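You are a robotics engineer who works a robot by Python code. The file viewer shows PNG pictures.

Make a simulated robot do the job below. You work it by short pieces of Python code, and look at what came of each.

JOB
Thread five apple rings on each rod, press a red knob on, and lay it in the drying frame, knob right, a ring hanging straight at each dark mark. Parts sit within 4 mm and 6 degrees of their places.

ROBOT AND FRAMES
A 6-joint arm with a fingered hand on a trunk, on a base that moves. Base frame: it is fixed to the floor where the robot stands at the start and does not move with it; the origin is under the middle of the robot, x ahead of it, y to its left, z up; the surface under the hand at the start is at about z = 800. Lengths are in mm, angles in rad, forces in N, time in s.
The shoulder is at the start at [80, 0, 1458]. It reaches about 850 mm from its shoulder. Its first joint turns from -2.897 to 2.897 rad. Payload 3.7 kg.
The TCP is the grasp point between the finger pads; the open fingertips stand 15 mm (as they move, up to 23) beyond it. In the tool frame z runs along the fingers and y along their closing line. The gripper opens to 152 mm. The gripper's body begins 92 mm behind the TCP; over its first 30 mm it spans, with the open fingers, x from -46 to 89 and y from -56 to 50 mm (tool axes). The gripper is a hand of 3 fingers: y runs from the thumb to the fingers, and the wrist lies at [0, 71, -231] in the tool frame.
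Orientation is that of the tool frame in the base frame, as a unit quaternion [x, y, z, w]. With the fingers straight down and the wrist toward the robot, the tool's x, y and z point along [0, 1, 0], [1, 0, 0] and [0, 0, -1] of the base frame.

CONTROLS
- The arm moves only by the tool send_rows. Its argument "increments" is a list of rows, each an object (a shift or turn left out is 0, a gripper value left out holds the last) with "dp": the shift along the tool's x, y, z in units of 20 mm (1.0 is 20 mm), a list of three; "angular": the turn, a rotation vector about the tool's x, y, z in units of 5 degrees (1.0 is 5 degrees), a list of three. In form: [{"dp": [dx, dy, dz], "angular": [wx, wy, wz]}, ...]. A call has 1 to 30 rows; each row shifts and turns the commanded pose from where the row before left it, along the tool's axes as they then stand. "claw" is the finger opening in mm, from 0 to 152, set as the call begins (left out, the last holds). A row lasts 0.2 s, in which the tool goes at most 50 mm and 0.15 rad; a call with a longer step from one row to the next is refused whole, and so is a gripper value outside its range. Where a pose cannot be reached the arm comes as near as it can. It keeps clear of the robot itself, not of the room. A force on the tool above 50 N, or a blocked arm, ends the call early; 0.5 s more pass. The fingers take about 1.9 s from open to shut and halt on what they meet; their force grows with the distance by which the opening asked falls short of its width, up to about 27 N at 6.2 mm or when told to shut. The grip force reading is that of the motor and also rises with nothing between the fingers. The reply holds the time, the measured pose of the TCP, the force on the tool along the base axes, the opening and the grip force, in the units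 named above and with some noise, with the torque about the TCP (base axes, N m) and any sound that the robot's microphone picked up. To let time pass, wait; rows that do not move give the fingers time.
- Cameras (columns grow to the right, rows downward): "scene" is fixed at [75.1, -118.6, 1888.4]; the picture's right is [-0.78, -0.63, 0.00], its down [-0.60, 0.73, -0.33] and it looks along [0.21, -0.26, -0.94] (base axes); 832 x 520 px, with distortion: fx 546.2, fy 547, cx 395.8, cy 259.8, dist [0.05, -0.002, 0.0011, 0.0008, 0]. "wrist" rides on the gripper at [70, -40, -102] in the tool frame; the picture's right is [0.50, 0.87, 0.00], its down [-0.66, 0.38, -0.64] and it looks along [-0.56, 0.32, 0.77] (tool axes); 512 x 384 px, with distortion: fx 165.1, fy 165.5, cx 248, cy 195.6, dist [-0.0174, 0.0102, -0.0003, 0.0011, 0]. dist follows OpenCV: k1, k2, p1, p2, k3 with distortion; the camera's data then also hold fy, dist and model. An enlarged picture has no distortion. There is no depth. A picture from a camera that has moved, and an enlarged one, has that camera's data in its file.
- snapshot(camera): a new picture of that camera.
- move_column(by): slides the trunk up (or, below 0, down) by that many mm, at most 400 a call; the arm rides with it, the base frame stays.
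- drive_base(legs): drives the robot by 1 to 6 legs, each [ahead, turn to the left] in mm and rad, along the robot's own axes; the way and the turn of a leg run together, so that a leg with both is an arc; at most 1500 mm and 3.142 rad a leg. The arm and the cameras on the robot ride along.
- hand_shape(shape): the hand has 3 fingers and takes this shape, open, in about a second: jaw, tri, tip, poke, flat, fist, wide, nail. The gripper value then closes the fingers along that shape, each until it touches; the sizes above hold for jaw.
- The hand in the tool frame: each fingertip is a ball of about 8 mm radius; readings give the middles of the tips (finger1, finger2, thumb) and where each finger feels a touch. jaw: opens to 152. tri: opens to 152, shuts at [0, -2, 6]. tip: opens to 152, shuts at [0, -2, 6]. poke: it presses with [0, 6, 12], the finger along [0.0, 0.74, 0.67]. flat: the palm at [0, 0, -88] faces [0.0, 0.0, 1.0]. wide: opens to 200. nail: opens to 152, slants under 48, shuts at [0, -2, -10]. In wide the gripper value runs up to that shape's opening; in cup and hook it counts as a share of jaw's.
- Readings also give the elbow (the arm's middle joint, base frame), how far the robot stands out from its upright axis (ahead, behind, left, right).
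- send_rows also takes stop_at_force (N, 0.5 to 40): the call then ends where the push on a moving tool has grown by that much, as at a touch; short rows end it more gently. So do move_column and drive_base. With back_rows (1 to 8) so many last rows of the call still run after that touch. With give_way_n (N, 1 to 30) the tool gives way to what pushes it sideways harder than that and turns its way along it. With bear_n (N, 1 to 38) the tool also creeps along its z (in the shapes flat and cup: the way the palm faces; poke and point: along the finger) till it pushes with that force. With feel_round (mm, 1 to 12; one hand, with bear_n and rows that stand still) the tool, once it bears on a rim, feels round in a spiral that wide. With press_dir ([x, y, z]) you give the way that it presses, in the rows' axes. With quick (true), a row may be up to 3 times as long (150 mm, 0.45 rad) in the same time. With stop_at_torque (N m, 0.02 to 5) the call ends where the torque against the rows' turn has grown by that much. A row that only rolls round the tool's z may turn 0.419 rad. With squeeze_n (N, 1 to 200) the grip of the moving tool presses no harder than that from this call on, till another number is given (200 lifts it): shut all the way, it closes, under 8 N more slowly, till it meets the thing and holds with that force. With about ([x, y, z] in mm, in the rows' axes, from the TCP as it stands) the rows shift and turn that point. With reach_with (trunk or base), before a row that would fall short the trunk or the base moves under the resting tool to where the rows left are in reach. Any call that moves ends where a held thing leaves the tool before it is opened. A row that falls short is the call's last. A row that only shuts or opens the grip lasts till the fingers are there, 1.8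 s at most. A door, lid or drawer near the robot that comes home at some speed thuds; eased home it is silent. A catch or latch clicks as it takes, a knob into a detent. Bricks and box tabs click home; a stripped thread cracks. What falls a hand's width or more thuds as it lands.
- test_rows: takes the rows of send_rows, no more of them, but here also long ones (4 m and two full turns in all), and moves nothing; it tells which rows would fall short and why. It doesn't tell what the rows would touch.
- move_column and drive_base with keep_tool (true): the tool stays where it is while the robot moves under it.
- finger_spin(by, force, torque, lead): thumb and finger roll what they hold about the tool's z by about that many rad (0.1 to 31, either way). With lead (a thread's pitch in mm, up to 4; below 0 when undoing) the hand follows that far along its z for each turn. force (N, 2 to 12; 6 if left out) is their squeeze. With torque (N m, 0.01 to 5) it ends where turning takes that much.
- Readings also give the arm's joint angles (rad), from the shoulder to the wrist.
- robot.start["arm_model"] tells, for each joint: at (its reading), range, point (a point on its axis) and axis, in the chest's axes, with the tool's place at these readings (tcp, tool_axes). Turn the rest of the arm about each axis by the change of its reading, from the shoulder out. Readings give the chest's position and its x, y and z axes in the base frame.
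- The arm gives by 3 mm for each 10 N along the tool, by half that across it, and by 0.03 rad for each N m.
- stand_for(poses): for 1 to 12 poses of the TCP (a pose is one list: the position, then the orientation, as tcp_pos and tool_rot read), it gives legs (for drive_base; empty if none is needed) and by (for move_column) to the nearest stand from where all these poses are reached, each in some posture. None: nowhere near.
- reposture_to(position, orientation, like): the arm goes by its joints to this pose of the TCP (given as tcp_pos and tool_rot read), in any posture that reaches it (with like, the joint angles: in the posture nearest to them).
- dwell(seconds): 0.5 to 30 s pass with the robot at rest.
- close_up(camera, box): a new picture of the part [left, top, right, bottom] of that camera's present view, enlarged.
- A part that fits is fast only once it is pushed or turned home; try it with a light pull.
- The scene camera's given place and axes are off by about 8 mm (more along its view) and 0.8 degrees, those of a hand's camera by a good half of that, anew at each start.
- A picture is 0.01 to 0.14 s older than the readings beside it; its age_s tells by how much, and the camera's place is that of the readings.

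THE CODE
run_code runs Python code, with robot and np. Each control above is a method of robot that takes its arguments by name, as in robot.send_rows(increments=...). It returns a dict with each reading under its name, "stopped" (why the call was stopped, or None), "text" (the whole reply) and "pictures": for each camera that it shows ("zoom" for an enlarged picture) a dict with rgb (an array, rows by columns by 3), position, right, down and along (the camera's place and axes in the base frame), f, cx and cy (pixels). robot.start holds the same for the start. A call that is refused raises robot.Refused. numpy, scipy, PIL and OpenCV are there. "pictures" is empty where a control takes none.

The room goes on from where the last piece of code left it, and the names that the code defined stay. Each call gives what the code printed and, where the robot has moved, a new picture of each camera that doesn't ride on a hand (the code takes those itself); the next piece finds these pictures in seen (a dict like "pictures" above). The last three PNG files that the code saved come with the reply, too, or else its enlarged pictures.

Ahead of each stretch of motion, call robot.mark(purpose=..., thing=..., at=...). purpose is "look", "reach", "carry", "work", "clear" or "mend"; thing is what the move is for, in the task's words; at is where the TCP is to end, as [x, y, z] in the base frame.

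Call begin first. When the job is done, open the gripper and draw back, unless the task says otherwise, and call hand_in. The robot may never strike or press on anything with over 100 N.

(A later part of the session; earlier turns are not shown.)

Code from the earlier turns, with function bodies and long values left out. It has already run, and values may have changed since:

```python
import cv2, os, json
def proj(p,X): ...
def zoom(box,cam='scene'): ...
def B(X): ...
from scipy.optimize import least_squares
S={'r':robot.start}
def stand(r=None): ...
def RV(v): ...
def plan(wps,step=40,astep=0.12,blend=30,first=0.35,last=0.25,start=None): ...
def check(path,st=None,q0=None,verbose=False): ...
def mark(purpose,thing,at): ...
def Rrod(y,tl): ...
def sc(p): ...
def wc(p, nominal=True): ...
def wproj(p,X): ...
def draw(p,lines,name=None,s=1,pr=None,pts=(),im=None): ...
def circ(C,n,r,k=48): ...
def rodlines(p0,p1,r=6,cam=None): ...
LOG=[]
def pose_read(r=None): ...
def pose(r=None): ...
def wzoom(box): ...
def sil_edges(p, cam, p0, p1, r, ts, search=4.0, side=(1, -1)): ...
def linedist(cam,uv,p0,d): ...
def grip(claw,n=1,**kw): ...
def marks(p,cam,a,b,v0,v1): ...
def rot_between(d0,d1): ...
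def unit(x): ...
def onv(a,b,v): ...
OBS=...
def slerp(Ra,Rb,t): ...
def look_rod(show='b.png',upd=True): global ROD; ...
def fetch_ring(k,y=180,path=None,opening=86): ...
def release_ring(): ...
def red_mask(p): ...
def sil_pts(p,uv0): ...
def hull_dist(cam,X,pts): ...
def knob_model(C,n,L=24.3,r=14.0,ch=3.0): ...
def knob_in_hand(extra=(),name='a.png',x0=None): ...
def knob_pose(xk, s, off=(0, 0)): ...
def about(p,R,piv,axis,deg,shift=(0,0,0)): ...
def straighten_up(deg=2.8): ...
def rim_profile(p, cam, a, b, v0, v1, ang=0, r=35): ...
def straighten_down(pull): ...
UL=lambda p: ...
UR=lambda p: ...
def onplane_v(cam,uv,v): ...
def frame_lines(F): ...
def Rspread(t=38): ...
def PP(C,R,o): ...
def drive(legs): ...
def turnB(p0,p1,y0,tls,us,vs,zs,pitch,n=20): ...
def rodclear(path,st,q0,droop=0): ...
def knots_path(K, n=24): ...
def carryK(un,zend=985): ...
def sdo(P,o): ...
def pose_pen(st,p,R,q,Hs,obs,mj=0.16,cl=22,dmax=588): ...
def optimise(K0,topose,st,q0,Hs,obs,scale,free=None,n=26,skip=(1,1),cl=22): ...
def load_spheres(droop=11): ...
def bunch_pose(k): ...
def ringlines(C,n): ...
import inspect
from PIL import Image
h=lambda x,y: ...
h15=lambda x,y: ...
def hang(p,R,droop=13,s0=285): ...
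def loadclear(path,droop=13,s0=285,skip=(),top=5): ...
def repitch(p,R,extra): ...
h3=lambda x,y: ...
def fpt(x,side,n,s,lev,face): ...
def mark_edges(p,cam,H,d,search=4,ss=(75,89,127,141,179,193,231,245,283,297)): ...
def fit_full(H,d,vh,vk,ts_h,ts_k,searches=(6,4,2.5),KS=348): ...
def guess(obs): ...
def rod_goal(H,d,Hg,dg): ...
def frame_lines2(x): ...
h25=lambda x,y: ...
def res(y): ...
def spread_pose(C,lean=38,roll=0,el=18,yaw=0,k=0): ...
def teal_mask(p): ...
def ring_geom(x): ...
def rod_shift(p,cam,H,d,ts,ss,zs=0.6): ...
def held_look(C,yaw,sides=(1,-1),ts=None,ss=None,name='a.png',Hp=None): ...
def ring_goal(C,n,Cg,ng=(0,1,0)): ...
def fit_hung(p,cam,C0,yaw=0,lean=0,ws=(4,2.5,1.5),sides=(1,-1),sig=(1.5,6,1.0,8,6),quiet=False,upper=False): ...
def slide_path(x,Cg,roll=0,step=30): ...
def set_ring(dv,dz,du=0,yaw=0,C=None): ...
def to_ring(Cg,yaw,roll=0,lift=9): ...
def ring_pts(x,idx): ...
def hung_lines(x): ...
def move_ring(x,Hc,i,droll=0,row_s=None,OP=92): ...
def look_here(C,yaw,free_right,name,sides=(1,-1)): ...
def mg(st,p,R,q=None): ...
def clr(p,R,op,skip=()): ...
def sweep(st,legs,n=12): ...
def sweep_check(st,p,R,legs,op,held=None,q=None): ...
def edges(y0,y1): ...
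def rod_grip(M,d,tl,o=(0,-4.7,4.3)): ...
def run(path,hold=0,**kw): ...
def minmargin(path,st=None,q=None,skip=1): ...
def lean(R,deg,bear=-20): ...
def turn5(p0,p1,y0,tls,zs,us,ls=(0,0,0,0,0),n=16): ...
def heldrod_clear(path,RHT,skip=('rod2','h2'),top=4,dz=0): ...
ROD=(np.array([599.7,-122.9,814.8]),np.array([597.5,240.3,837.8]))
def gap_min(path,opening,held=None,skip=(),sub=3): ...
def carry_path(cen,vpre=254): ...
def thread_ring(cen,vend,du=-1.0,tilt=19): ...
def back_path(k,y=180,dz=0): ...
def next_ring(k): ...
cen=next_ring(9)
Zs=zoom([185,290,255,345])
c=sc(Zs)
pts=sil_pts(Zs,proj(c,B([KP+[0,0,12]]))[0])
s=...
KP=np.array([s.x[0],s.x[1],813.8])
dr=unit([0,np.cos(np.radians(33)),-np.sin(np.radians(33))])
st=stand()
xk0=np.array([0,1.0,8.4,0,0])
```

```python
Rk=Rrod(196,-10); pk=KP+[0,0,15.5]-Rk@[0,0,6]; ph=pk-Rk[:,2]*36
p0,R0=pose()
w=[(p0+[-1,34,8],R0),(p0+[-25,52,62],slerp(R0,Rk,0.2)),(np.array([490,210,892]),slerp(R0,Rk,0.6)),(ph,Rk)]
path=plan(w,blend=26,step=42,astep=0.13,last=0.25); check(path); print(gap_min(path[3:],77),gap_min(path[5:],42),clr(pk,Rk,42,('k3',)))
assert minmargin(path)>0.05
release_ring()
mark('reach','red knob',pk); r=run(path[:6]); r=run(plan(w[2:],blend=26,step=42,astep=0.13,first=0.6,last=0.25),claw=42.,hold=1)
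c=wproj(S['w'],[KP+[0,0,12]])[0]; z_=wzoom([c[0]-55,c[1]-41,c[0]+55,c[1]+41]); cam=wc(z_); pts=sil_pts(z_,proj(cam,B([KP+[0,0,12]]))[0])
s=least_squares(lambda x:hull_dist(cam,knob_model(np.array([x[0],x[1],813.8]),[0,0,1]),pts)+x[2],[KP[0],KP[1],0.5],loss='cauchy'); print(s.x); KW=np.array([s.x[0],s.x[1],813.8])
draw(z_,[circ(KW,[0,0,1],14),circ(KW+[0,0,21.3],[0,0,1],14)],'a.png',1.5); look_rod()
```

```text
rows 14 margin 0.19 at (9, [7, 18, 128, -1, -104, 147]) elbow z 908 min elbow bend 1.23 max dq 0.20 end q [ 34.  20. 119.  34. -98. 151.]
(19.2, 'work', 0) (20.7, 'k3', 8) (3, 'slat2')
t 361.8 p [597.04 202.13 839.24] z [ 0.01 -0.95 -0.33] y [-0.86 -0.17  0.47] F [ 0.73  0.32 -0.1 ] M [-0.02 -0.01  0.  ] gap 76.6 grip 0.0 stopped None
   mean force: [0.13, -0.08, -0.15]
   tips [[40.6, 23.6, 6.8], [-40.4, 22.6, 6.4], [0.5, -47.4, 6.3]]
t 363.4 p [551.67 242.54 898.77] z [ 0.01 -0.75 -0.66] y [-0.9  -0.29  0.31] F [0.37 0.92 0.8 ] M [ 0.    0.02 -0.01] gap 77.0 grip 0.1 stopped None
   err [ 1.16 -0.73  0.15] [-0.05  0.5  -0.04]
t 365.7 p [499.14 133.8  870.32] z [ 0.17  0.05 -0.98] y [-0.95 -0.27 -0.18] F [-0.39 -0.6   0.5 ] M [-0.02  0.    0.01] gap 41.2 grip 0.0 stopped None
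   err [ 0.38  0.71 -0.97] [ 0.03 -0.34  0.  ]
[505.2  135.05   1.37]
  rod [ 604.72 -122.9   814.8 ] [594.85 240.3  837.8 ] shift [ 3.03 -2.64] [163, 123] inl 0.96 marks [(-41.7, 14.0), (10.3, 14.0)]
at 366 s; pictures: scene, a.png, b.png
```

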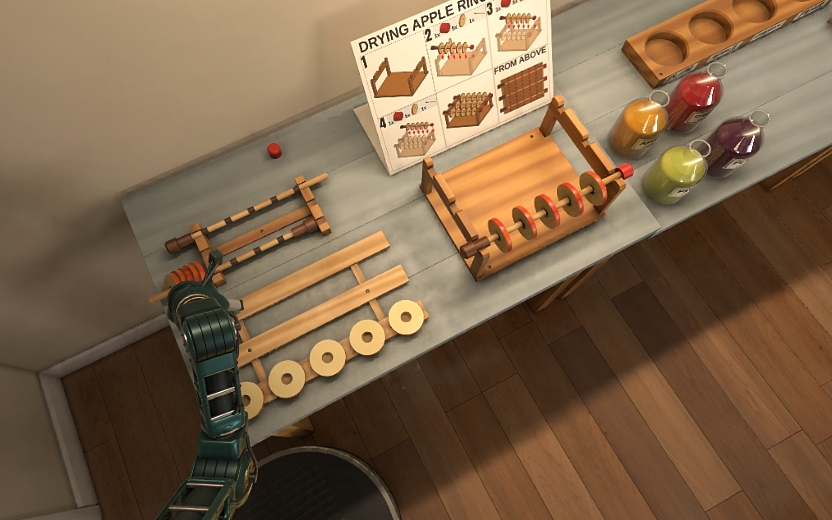

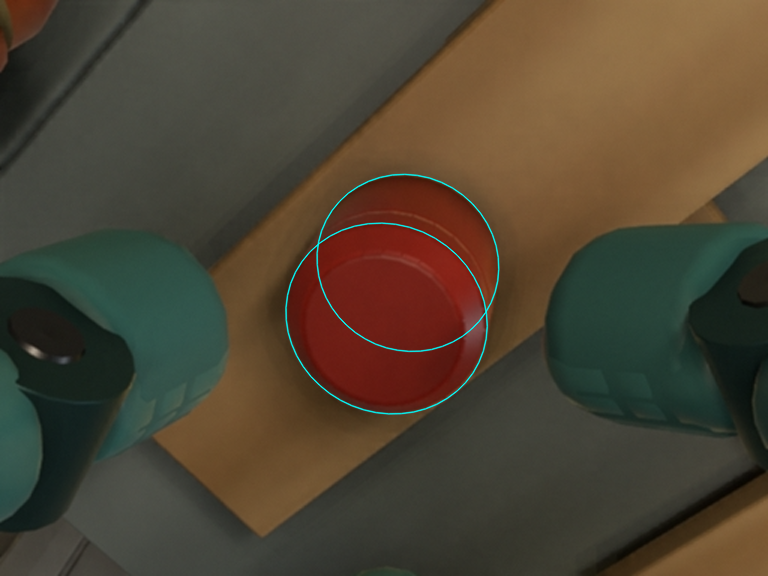

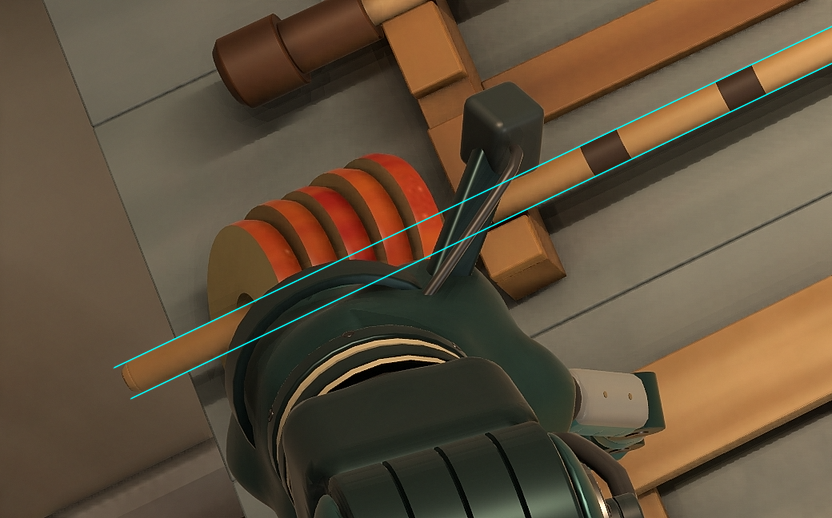

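```python
ROD=(ROD[0]+[0,-0.6,0],ROD[1]+[0,-0.6,0]); OBS['work']=('c',*ROD,6)
pk=(KW+KP)/2+[0,0,15.8]-Rk@[0,0,6]
path=plan([(pk,Rk)],step=14,first=0.6,last=0.2); print(gap_min(path,42,skip=('k3',)))
r=run(path,stop_at_force=4); assert not r['stopped']
r=grip(16,squeeze_n=10); print(r['touch']); OBS.pop('k3')
xk=knob_in_hand(x0=[0,1,9.6,np.radians(-10),0])
pe,Re=knob_pose(xk,9); p0,R0=pose()
w=[(p0+[-4,0,32],R0),(np.array([500,215,885]),slerp(R0,Re,0.45)),(pe+[-22,26,18],slerp(R0,Re,0.92)),(pe+[0,6,0],Re),(pe,Re)]
path=plan(w,blend=26,step=42,astep=0.13); check(path); print(gap_min(path[1:-3],26,'knob'))
```

```text
(3.8, 'slat2', 4)
t 367.7 p [504.93 135.26 835.42] z [ 0.16  0.05 -0.98] y [-0.95 -0.27 -0.17] F [-0.3   0.96  0.1 ] M [0.01 0.   0.02] gap 41.2 grip 0.1 stopped None
   err [ 0.94  0.68 -0.26] [0.18 0.12 0.06]
t 369.0 p [504.97 135.32 835.44] z [ 0.16  0.05 -0.99] y [-0.95 -0.27 -0.17] F [-0.25 -0.43 -0.2 ] M [-0.01  0.03 -0.01] gap 23.9 grip 10.3 stopped None
   mean force: [0.23, 0.19, 0.3] | touch: [[10.8, 7.3, 5.8], [-12.6, 6.7, 6.4], [-1.1, -14.3, 6.2]]
   tips [[16.5, 9.3, 5.5], [-17.2, 10.1, 5.7], [-0.1, -18.8, 4.5]]
[[10.8, 7.3, 5.8], [-12.6, 6.7, 6.4], [-1.1, -14.3, 6.2]]
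  knob in hand: centre [-0.74  1.06  8.05] tilt [-7.59 -1.2 ] [387] inl 0.71
rows 15 margin 0.28 at (4, [17, 17, 126, 11, -99, 147]) elbow z 902 min elbow bend 1.08 max dq 0.19 end q [-24.  28.  62. -65. -72. 153.]
(11.3, 'slat2', 0)
at 369 s; pictures: scene, a.png
```

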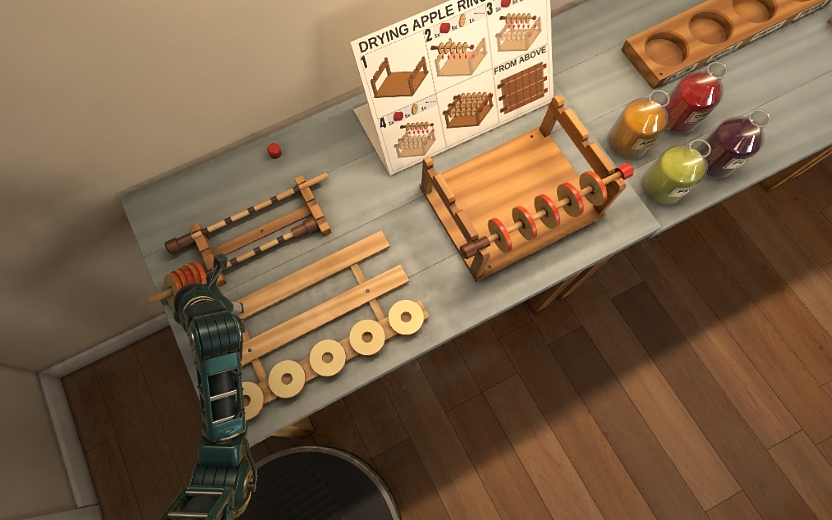

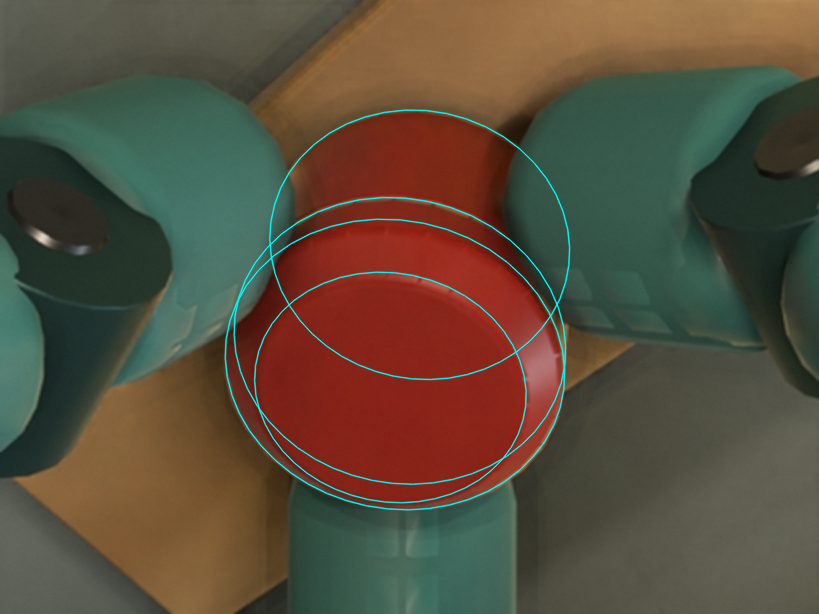

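```python
mark('carry','red knob to the rod tip',pe); r=run(path,hold=1); assert not r['stopped']
Zs=zoom([110,270,190,330]); xk=knob_in_hand(extra=(Zs,),x0=xk)
look_rod(show=None)
p,R=pose(); n=R@RV([xk[3],xk[4],0])[:,2]; m=p+R@xk[:3]+12.15*n; dd_=unit(ROD[1]-ROD[0]); print('mouth',m,'tip',ROD[1],'off',m-onv(*ROD,m[1]),'ang',np.degrees(np.cross(n,-dd_)))
wz=wzoom([195,125,305,215]); draw(wz,rodlines(ROD[1]-dd_*45,ROD[1],6,wc(wz)),'b.png',2); draw(Zs,rodlines(ROD[1]-dd_*45,ROD[1],6,sc(Zs))+[circ(ROD[1],dd_,5),circ(m,n,14)],'c.png',1.3)
```

```text
t 372.6 p [594.09 268.02 839.94] z [ 0.15 -0.98 -0.11] y [-0.85 -0.19  0.49] F [-0.22 -0.75 -0.1 ] M [-0.02  0.02 -0.01] gap 23.6 grip 10.1 stopped None
   touch: [[11.0, 7.2, 6.4], [-12.6, 6.9, 5.5], [-1.8, -13.9, 5.1]]
   err [-0.7 -2.5 -0.6] [-0.05  0.32  0.07]
  knob in hand: centre [-2.02  1.21  9.66] tilt [-7.28 -1.69] [605, 210] inl 0.32
  rod [ 604.73 -123.5   814.8 ] [594.84 239.7  837.8 ] shift [ 0.   -0.01] [160, 124] inl 0.95 marks [(-41.7, 14.0), (10.3, 14.0)]
mouth [593.86 246.24 836.85] tip [594.84 239.7  837.8 ] off [-0.81  0.   -1.37] ang [-0.53 -0.01 -0.07]
at 373 s; pictures: scene, a.png, b.png, c.png
```

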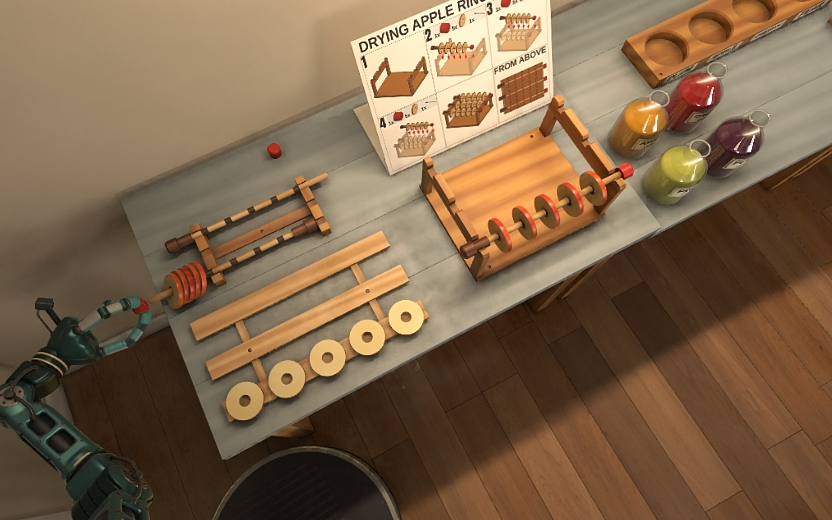

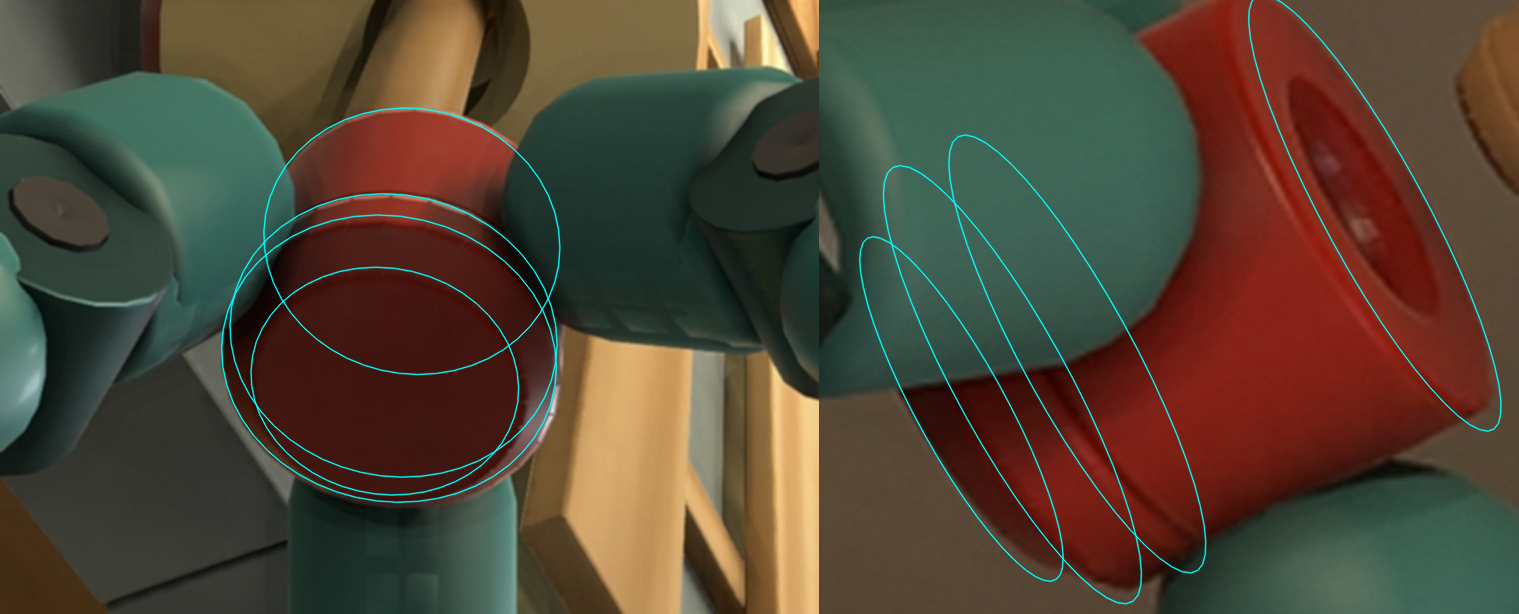

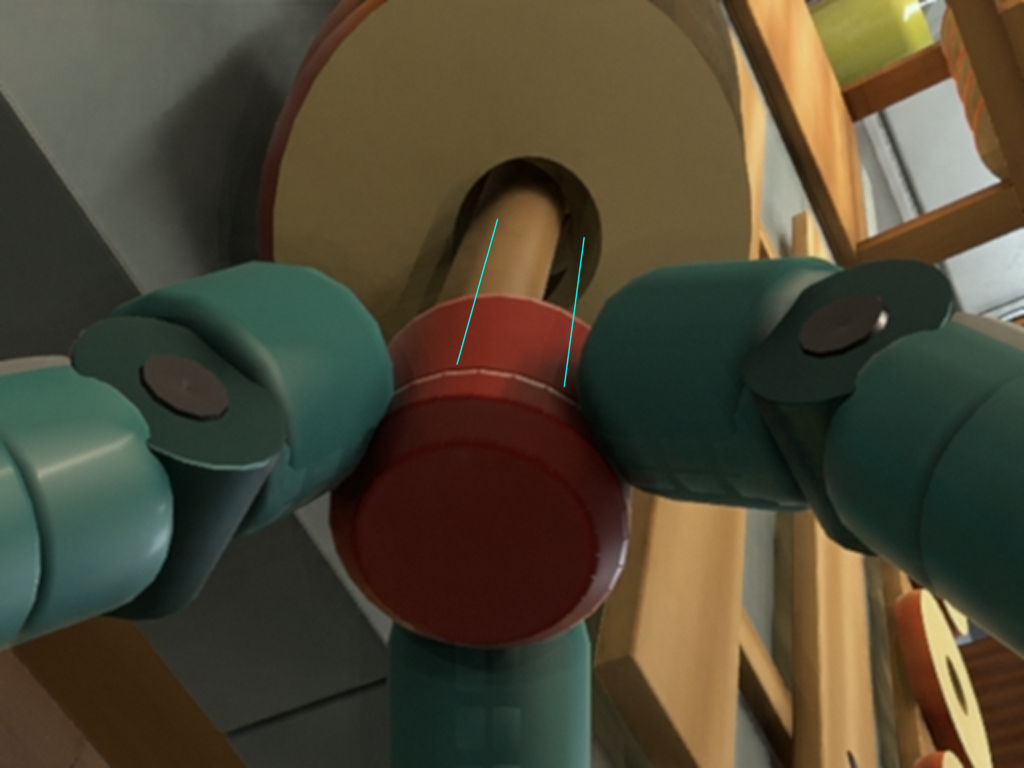

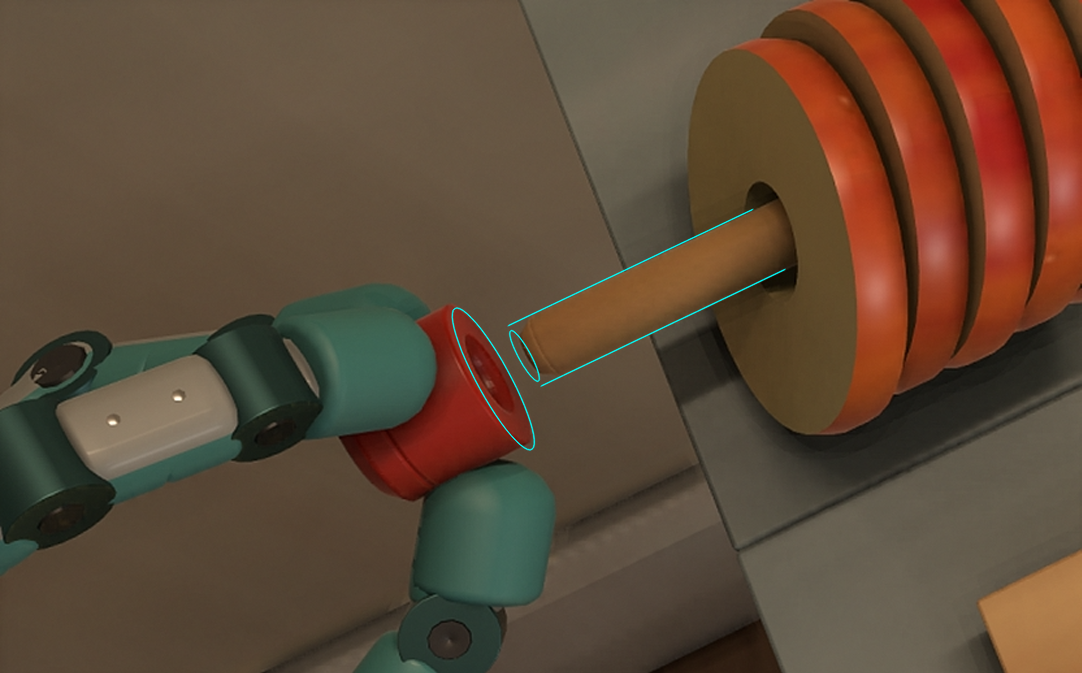

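```python
def align_knob(xk):
    p,R=pose(); Zs=zoom([110,270,190,330]); wz=wzoom([205,135,295,203]); cs,cw=sc(Zs),wc(wz); a_,b_=ROD; d=unit(b_-a_)
    P=[]
    for c in (cw,cs):
        pts=sil_pts(c,proj(c,B([p+R@[0,0,8]]))[0]); tm=cv2.dilate(teal_mask(c).astype(np.uint8),np.ones((7,7),np.uint8)); P.append(pts[tm[pts[:,1].astype(int),pts[:,0].astype(int)]==0][::3])
    def shifted(c,dl): c=dict(c); c['position']=np.array(c['position'])+B(dl); return c
    y=np.r_[xk,0,0,0,0]
    for se in (5,2.5,1.5):
        cw2=shifted(cw,y[5:8]); b2=b_+[0,0,y[8]]
        Ew=sil_edges(wz,cw2,a_,b2,6,np.arange(326,350,1.5),se); km=cv2.dilate(red_mask(wz).astype(np.uint8),np.ones((11,11),np.uint8)); Ew=Ew[km[Ew[:,1].astype(int),Ew[:,0].astype(int)]==0]
        def f(y):
            n=R@RV([y[3],y[4],0])[:,2]; m=p+y[5:8]+R@y[:3]+12.15*n; M=knob_model(m,-n); c2=shifted(cw,y[5:8]); b2=b_+[0,0,y[8]]
            return np.concatenate([(hull_dist(c2,M,P[0])+1.2)/1.0,(hull_dist(cs,M,P[1])+1.0)/0.7,(linedist(c2,Ew,a_,unit(b2-a_))-6)/0.15,y[:2]/1.0,[(y[2]-8.5)/2],(y[3:5]-xk[3:5])/0.03,y[5:8]/1.5,[y[8]/0.7]])
        s=least_squares(f,y,loss='cauchy',x_scale=[1,1,1,.05,.05,1,1,1,1]); y=s.x
    n=R@RV([y[3],y[4],0])[:,2]; m=p+y[5:8]+R@y[:3]+12.15*n; b2=b_+[0,0,y[8]]; off=m-onv(a_,b2,m[1])
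    print('  knob',y[:3],np.degrees(y[3:5]),'hand',y[5:8],'tip dz',y[8].round(1),'n',len(Ew),'inl',np.mean(np.abs(s.fun)<1.5).round(2)); print('  mouth',m,'off',off,'gap',(m[1]-b2[1]).round(1),'ang',np.degrees(np.cross(n,-d)))
    cw2=shifted(cw,y[5:8]); L=[circ(m,n,14),circ(m-21.3*n,n,14),circ(m-24.3*n,n,11)]
    draw(wz,L+rodlines(b2-d*45,b2,6,cw2),'a.png',2,pr=lambda p_,X:proj(cw2,B(X))); draw(Zs,L+rodlines(b2-d*45,b2,6,cs),'b.png',1.3)
    return y,m,n,off
y,m,n,off=align_knob(np.array([-0.74,1.06,8.05,np.radians(-7.5),np.radians(-1.3)]))
```

```text
knob [-3.51  1.75 12.06] [-6.3  -0.72] hand [-0.05  1.23  5.53] tip dz -0.3 n 15 inl 0.5
  mouth [593.24 245.04 841.16] off [-1.46  0.    3.33] gap 5.3 ang [-0.2   0.08 -1.4 ]
at 373 s; pictures: a.png, b.png
```

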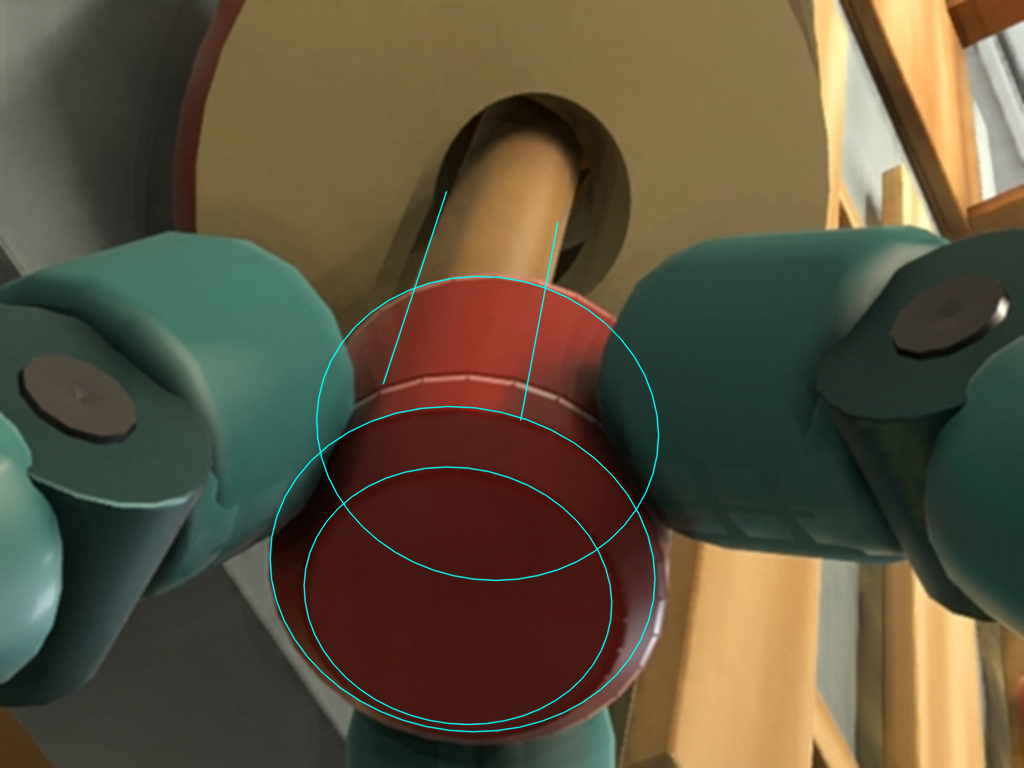

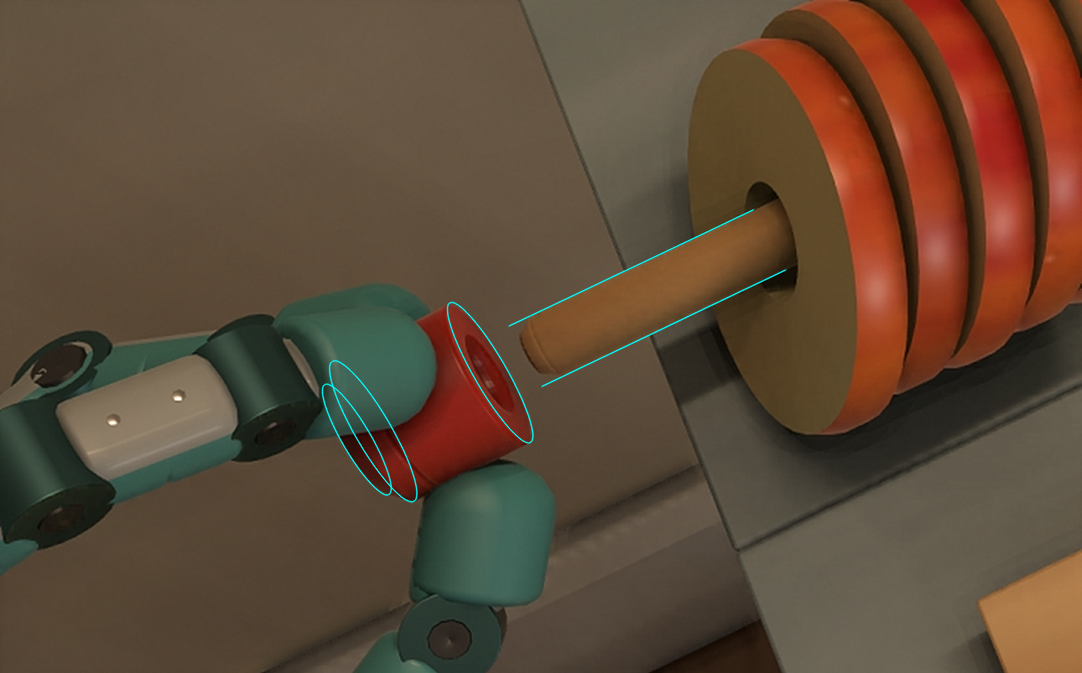

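```python
src_=inspect.getsource(align_knob).replace("y[:2]/1.0,[(y[2]-8.5)/2]","(y[:3]-xk[:3])/0.05").replace("s=least_squares(f,y,loss='cauchy',x_scale=[1,1,1,.05,.05,1,1,1,1]); y=s.x","s=least_squares(lambda v:f(np.r_[xk[:3],v]),y[3:],loss='cauchy',x_scale=[.05,.05,1,1,1,1]); y=np.r_[xk[:3],s.x]")
exec(src_)
y,m,n,off=align_knob(np.array([-0.8,1.0,8.3,np.radians(-7.5),np.radians(-1.3)]))
print(pose_read(S['r'])[0],pose()[0],[L_['m'] for L_ in LOG[-1:]],LOG[-1]['parts'])
```

```text
knob [-0.8  1.   8.3] [-9.54 -4.81] hand [-1.65 -3.09  3.77] tip dz 0.3 n 17 inl 0.39
  mouth [592.04 244.53 841.39] off [-2.67  0.    3.02] gap 4.8 ang [-2.06 -0.27  3.44]
[593.83 266.48 840.4 ] [594.09 268.02 839.94] [array([593.63, 266.4 , 839.55])] (array([593.83, 266.48, 840.4 ]), array([593.29, 265.97, 839.65]), array([593.78, 266.74, 838.6 ]))
at 373 s; pictures: a.png, b.png
```

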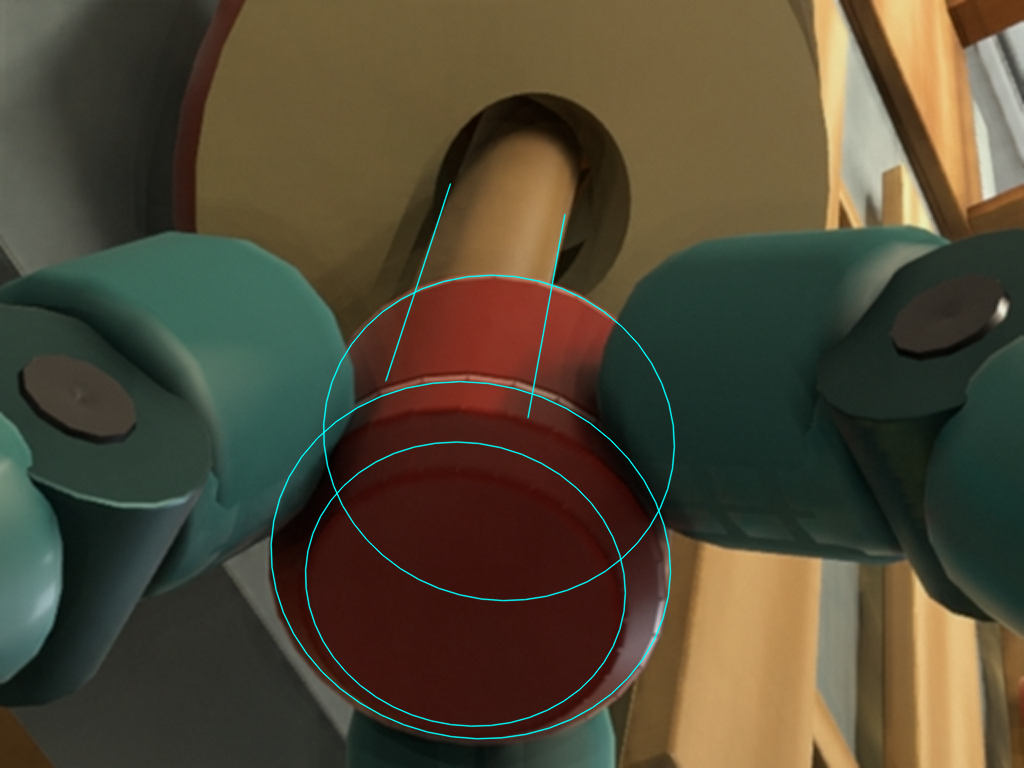

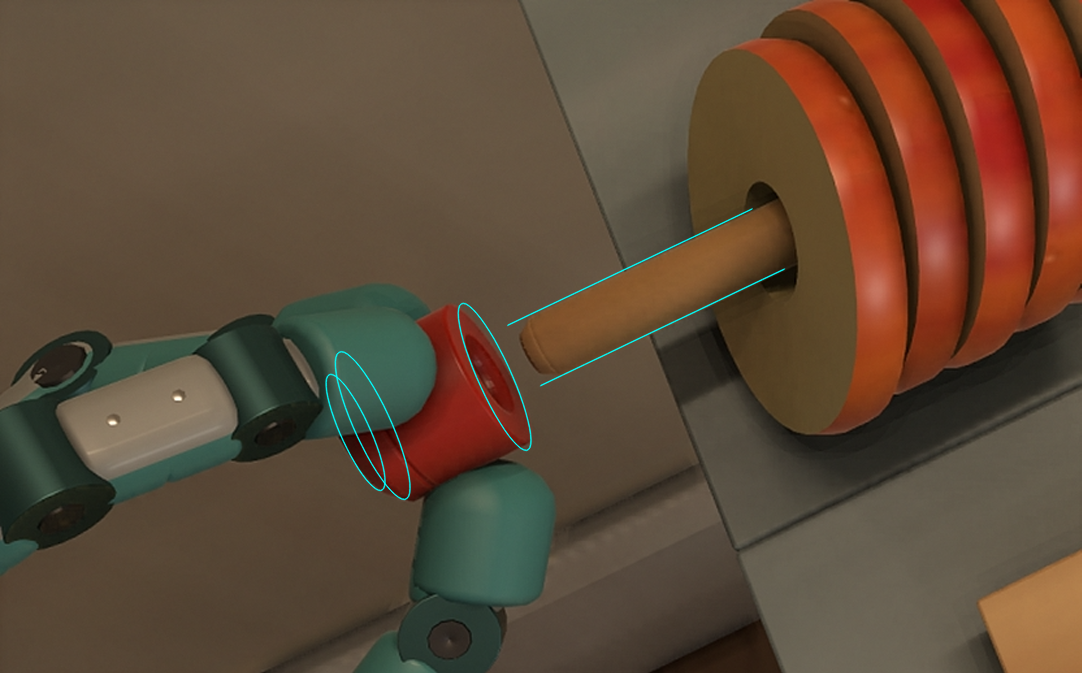

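```python
ROD=(ROD[0]+[-2.2,0,4.5],ROD[1]+[1.4,-1.0,-2.8]); OBS['work']=('c',*ROD,6)
xk=np.array([-1.2,1.1,9.0,np.radians(-7.5),np.radians(-1.5)])
p,R=pose(); dd_=unit(ROD[1]-ROD[0])
g=(p+[1.8,0,-3.1]-dd_*3.5,R)
mark('work','red knob onto the rod',g[0]-dd_*19); r=run(plan([g],step=3,first=1,last=0.7),hold=1,stop_at_force=4)
y,m,n,off=align_knob(xk)
```

```text
t 373.6 p [595.72 264.11 836.58] z [ 0.15 -0.98 -0.11] y [-0.85 -0.18  0.49] F [-0.03 -0.45  1.  ] M [0.03 0.   0.01] gap 23.5 grip 9.8 stopped None
   touch: [[11.0, 6.4, 5.5], [-13.1, 6.9, 6.6], [-1.0, -13.8, 4.6]]
   err [-0.64 -1.19 -0.31] [-0.19 -0.5  -0.04]
  knob [-1.2  1.1  9. ] [-7.53 -2.4 ] hand [-0.6  -0.77  1.3 ] tip dz 0.4 n 14 inl 0.52
  mouth [595.19 242.2  835.48] off [-0.99 -0.   -0.04] gap 3.5 ang [-1.97 -0.03 -0.06]
at 374 s; pictures: scene, a.png, b.png
```

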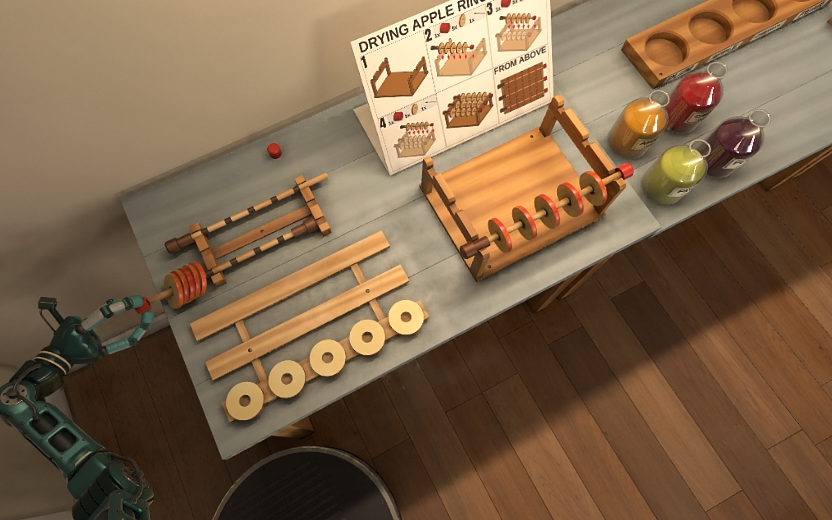

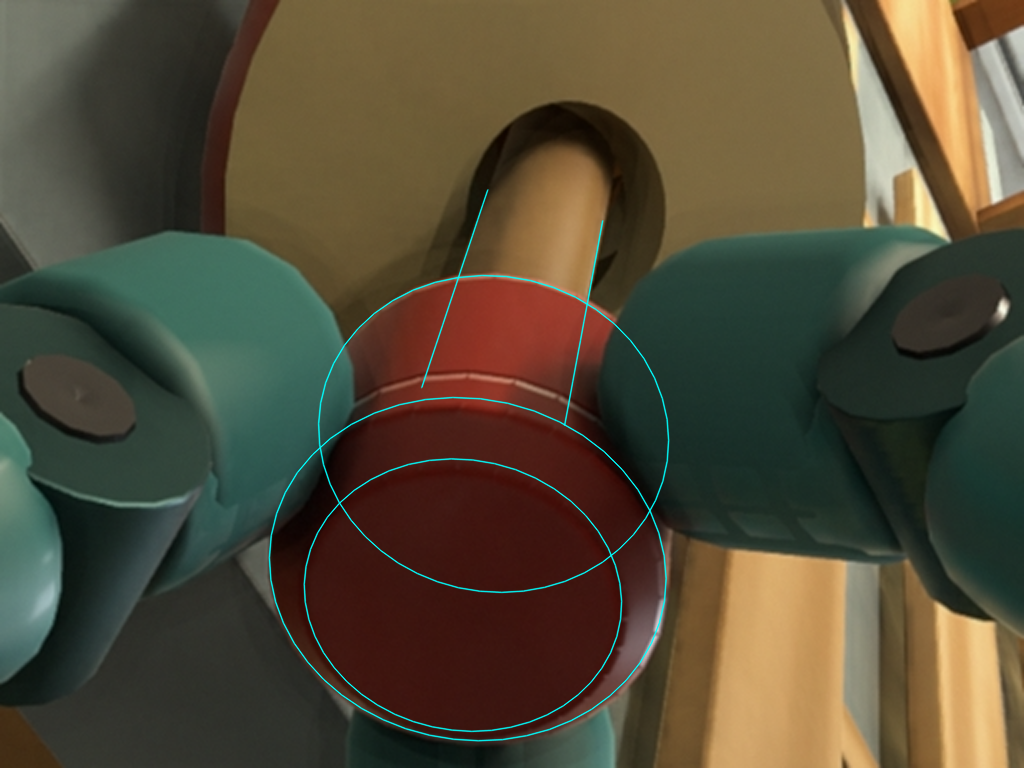

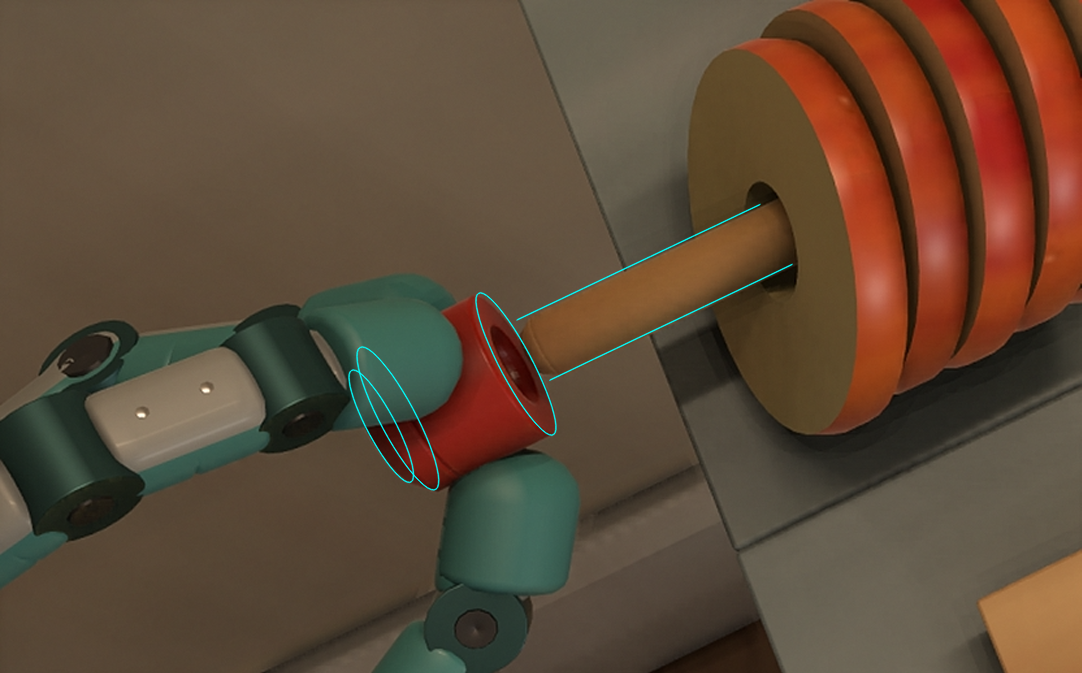

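```python
p,R=pose(); n=R@RV([xk[3],xk[4],0])[:,2]; Q=slerp(np.eye(3),rot_between(n,-dd_),0.5); m=p+R@xk[:3]+12.15*n
g1=(m+[0.8,0,0]-dd_*3+Q@(p-m),Q@R); g2=(g1[0]-dd_*21+[0,0,0.3],Q@R)
mark('work','red knob onto the rod',g2[0]); r=run(plan([g1,g2],step=2.5,blend=1,first=0.8,last=0.8),hold=2,stop_at_force=7)
Zs=zoom([110,270,190,330]); Zh=zoom([270,200,350,250]); Image.fromarray(np.vstack([cv2.resize(Zs['rgb'],(1000,622)),cv2.resize(Zh['rgb'],(1000,622))])).save('a.png'); print(marks(*(lambda z_:(z_,sc(z_)))(zoom([235,185,375,275])),*ROD,-60,30))
```

```text
t 376.7 p [596.97 241.68 835.42] z [ 0.15 -0.98 -0.1 ] y [-0.85 -0.18  0.49] F [ 0.15  3.44 -0.6 ] M [ 0.03 -0.04 -0.01] gap 23.5 grip 10.1 stopped None
   mean force: [1.22, 3.59, -0.44] | touch: [[11.4, 6.4, 6.4], [-13.6, 6.5, 6.6], [-1.2, -14.4, 5.1]] | heard: snap
   err [-0.18  4.34 -0.56] [ 0.2   0.22 -0.1 ]
[(-42.1, 13.9), (9.8, 13.9)]
at 377 s; pictures: scene, a.png
```

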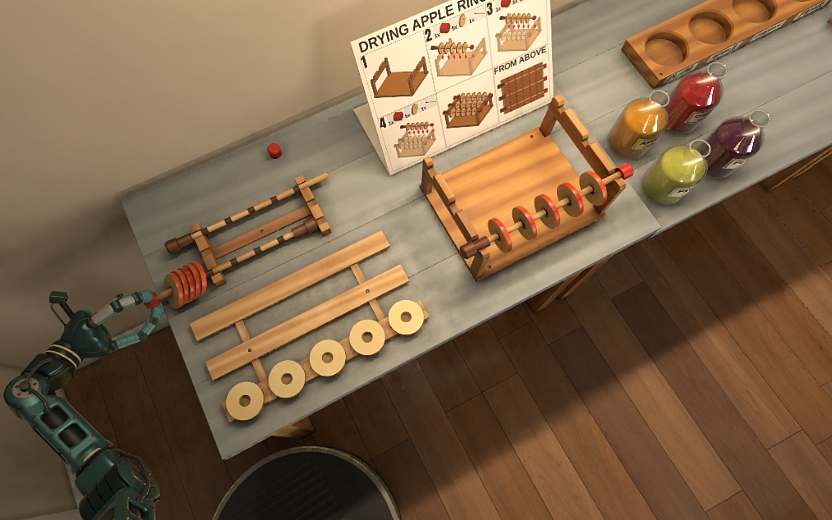

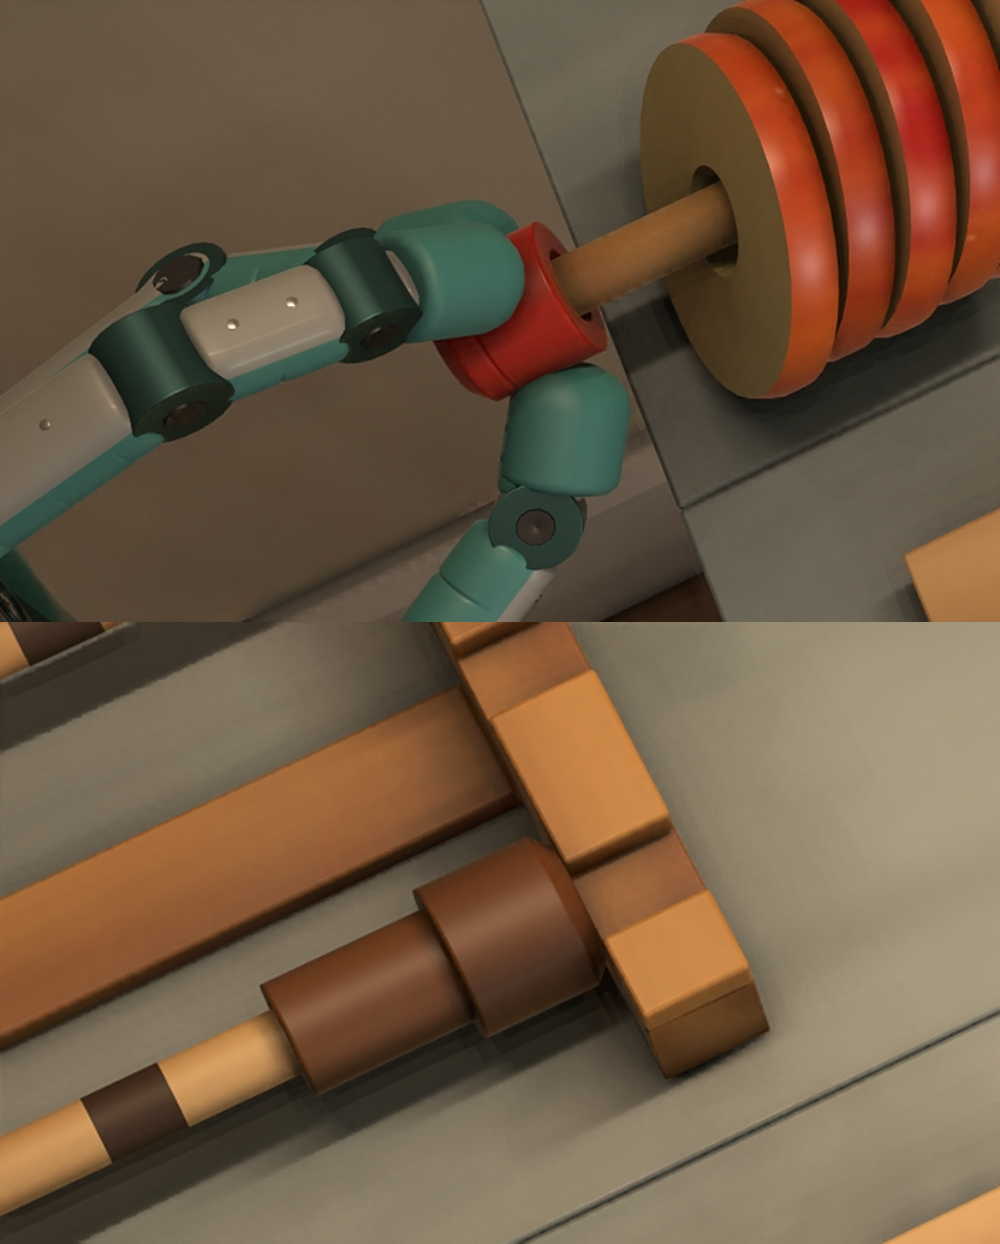

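```python
ROD=(ROD[0]+[0,-0.5,0],ROD[1]+[0,-0.5,0])
r=straighten_up(3.0); assert not r['stopped']
Zs=zoom([110,250,250,340]); Image.fromarray(Zs['rgb']).save('a.png')
```

```text
t 378.6 p [596.91 242.98 854.23] z [ 0.15 -0.98 -0.14] y [-0.85 -0.2   0.48] F [ 0.57  2.97 -1.7 ] M [-0.    0.01 -0.06] gap 23.6 grip 10.7 stopped None
   touch: [[10.6, 6.9, 6.3], [-12.8, 7.3, 7.0], [-0.8, -13.5, 5.1]]
   err [-0.12  1.05 -0.39] [-0.44  0.03  0.13]
at 379 s; pictures: scene, a.png
```

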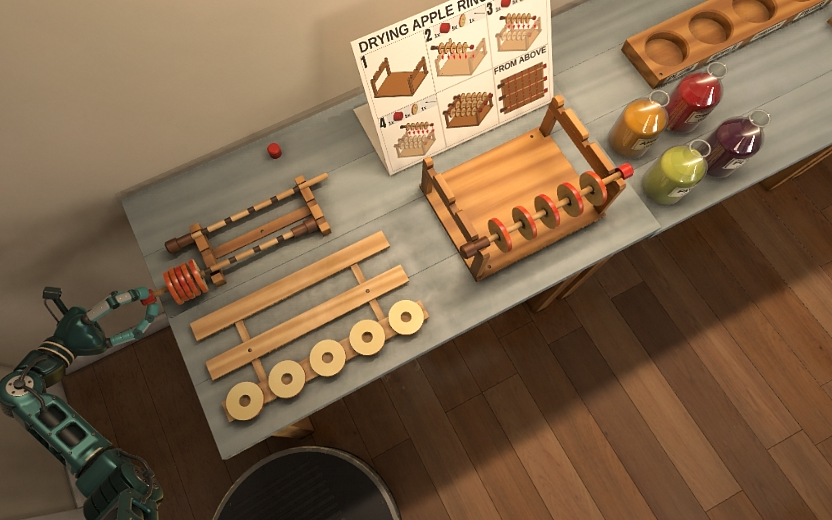

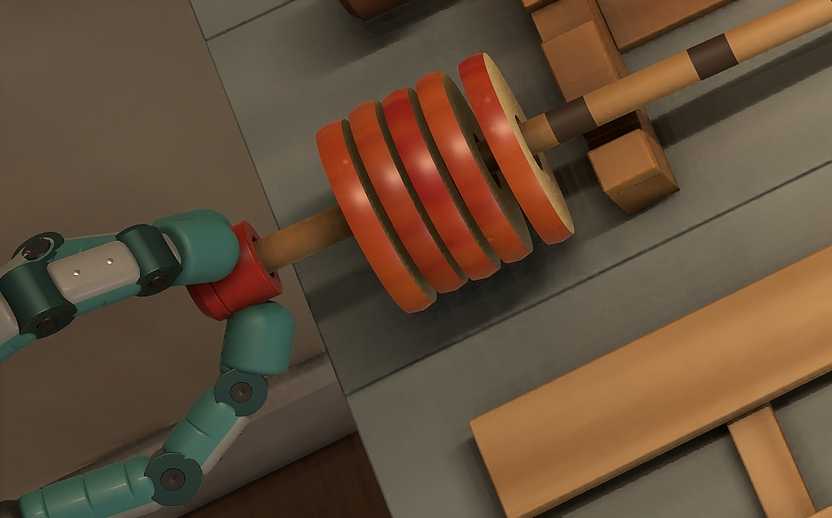

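```python
p0,R0,dh=S['press']; S['press']=(p0+dh*2+[0,0,1.2],R0,dh)
r=straighten_down(7)
Zs=zoom([110,250,250,340]); Image.fromarray(Zs['rgb']).save('a.png'); z_=zoom([235,185,375,275]); print(marks(z_,sc(z_),*ROD,-60,30))
```

```text
t 380.7 p [596.83 253.05 837.63] z [ 0.14 -0.98 -0.1 ] y [-0.86 -0.18  0.49] F [0.14 0.17 0.2 ] M [ 0.    0.   -0.03] gap 23.5 grip 9.3 stopped None
   touch: [[10.7, 6.5, 5.9], [-12.2, 6.9, 6.0], [-1.3, -13.9, 5.0]]
   err [ 0.18 -1.8  -0.53] [ 0.26 -0.12 -0.08]
[(-34.5, 13.8), (17.4, 13.9)]
at 381 s; pictures: scene, a.png
```

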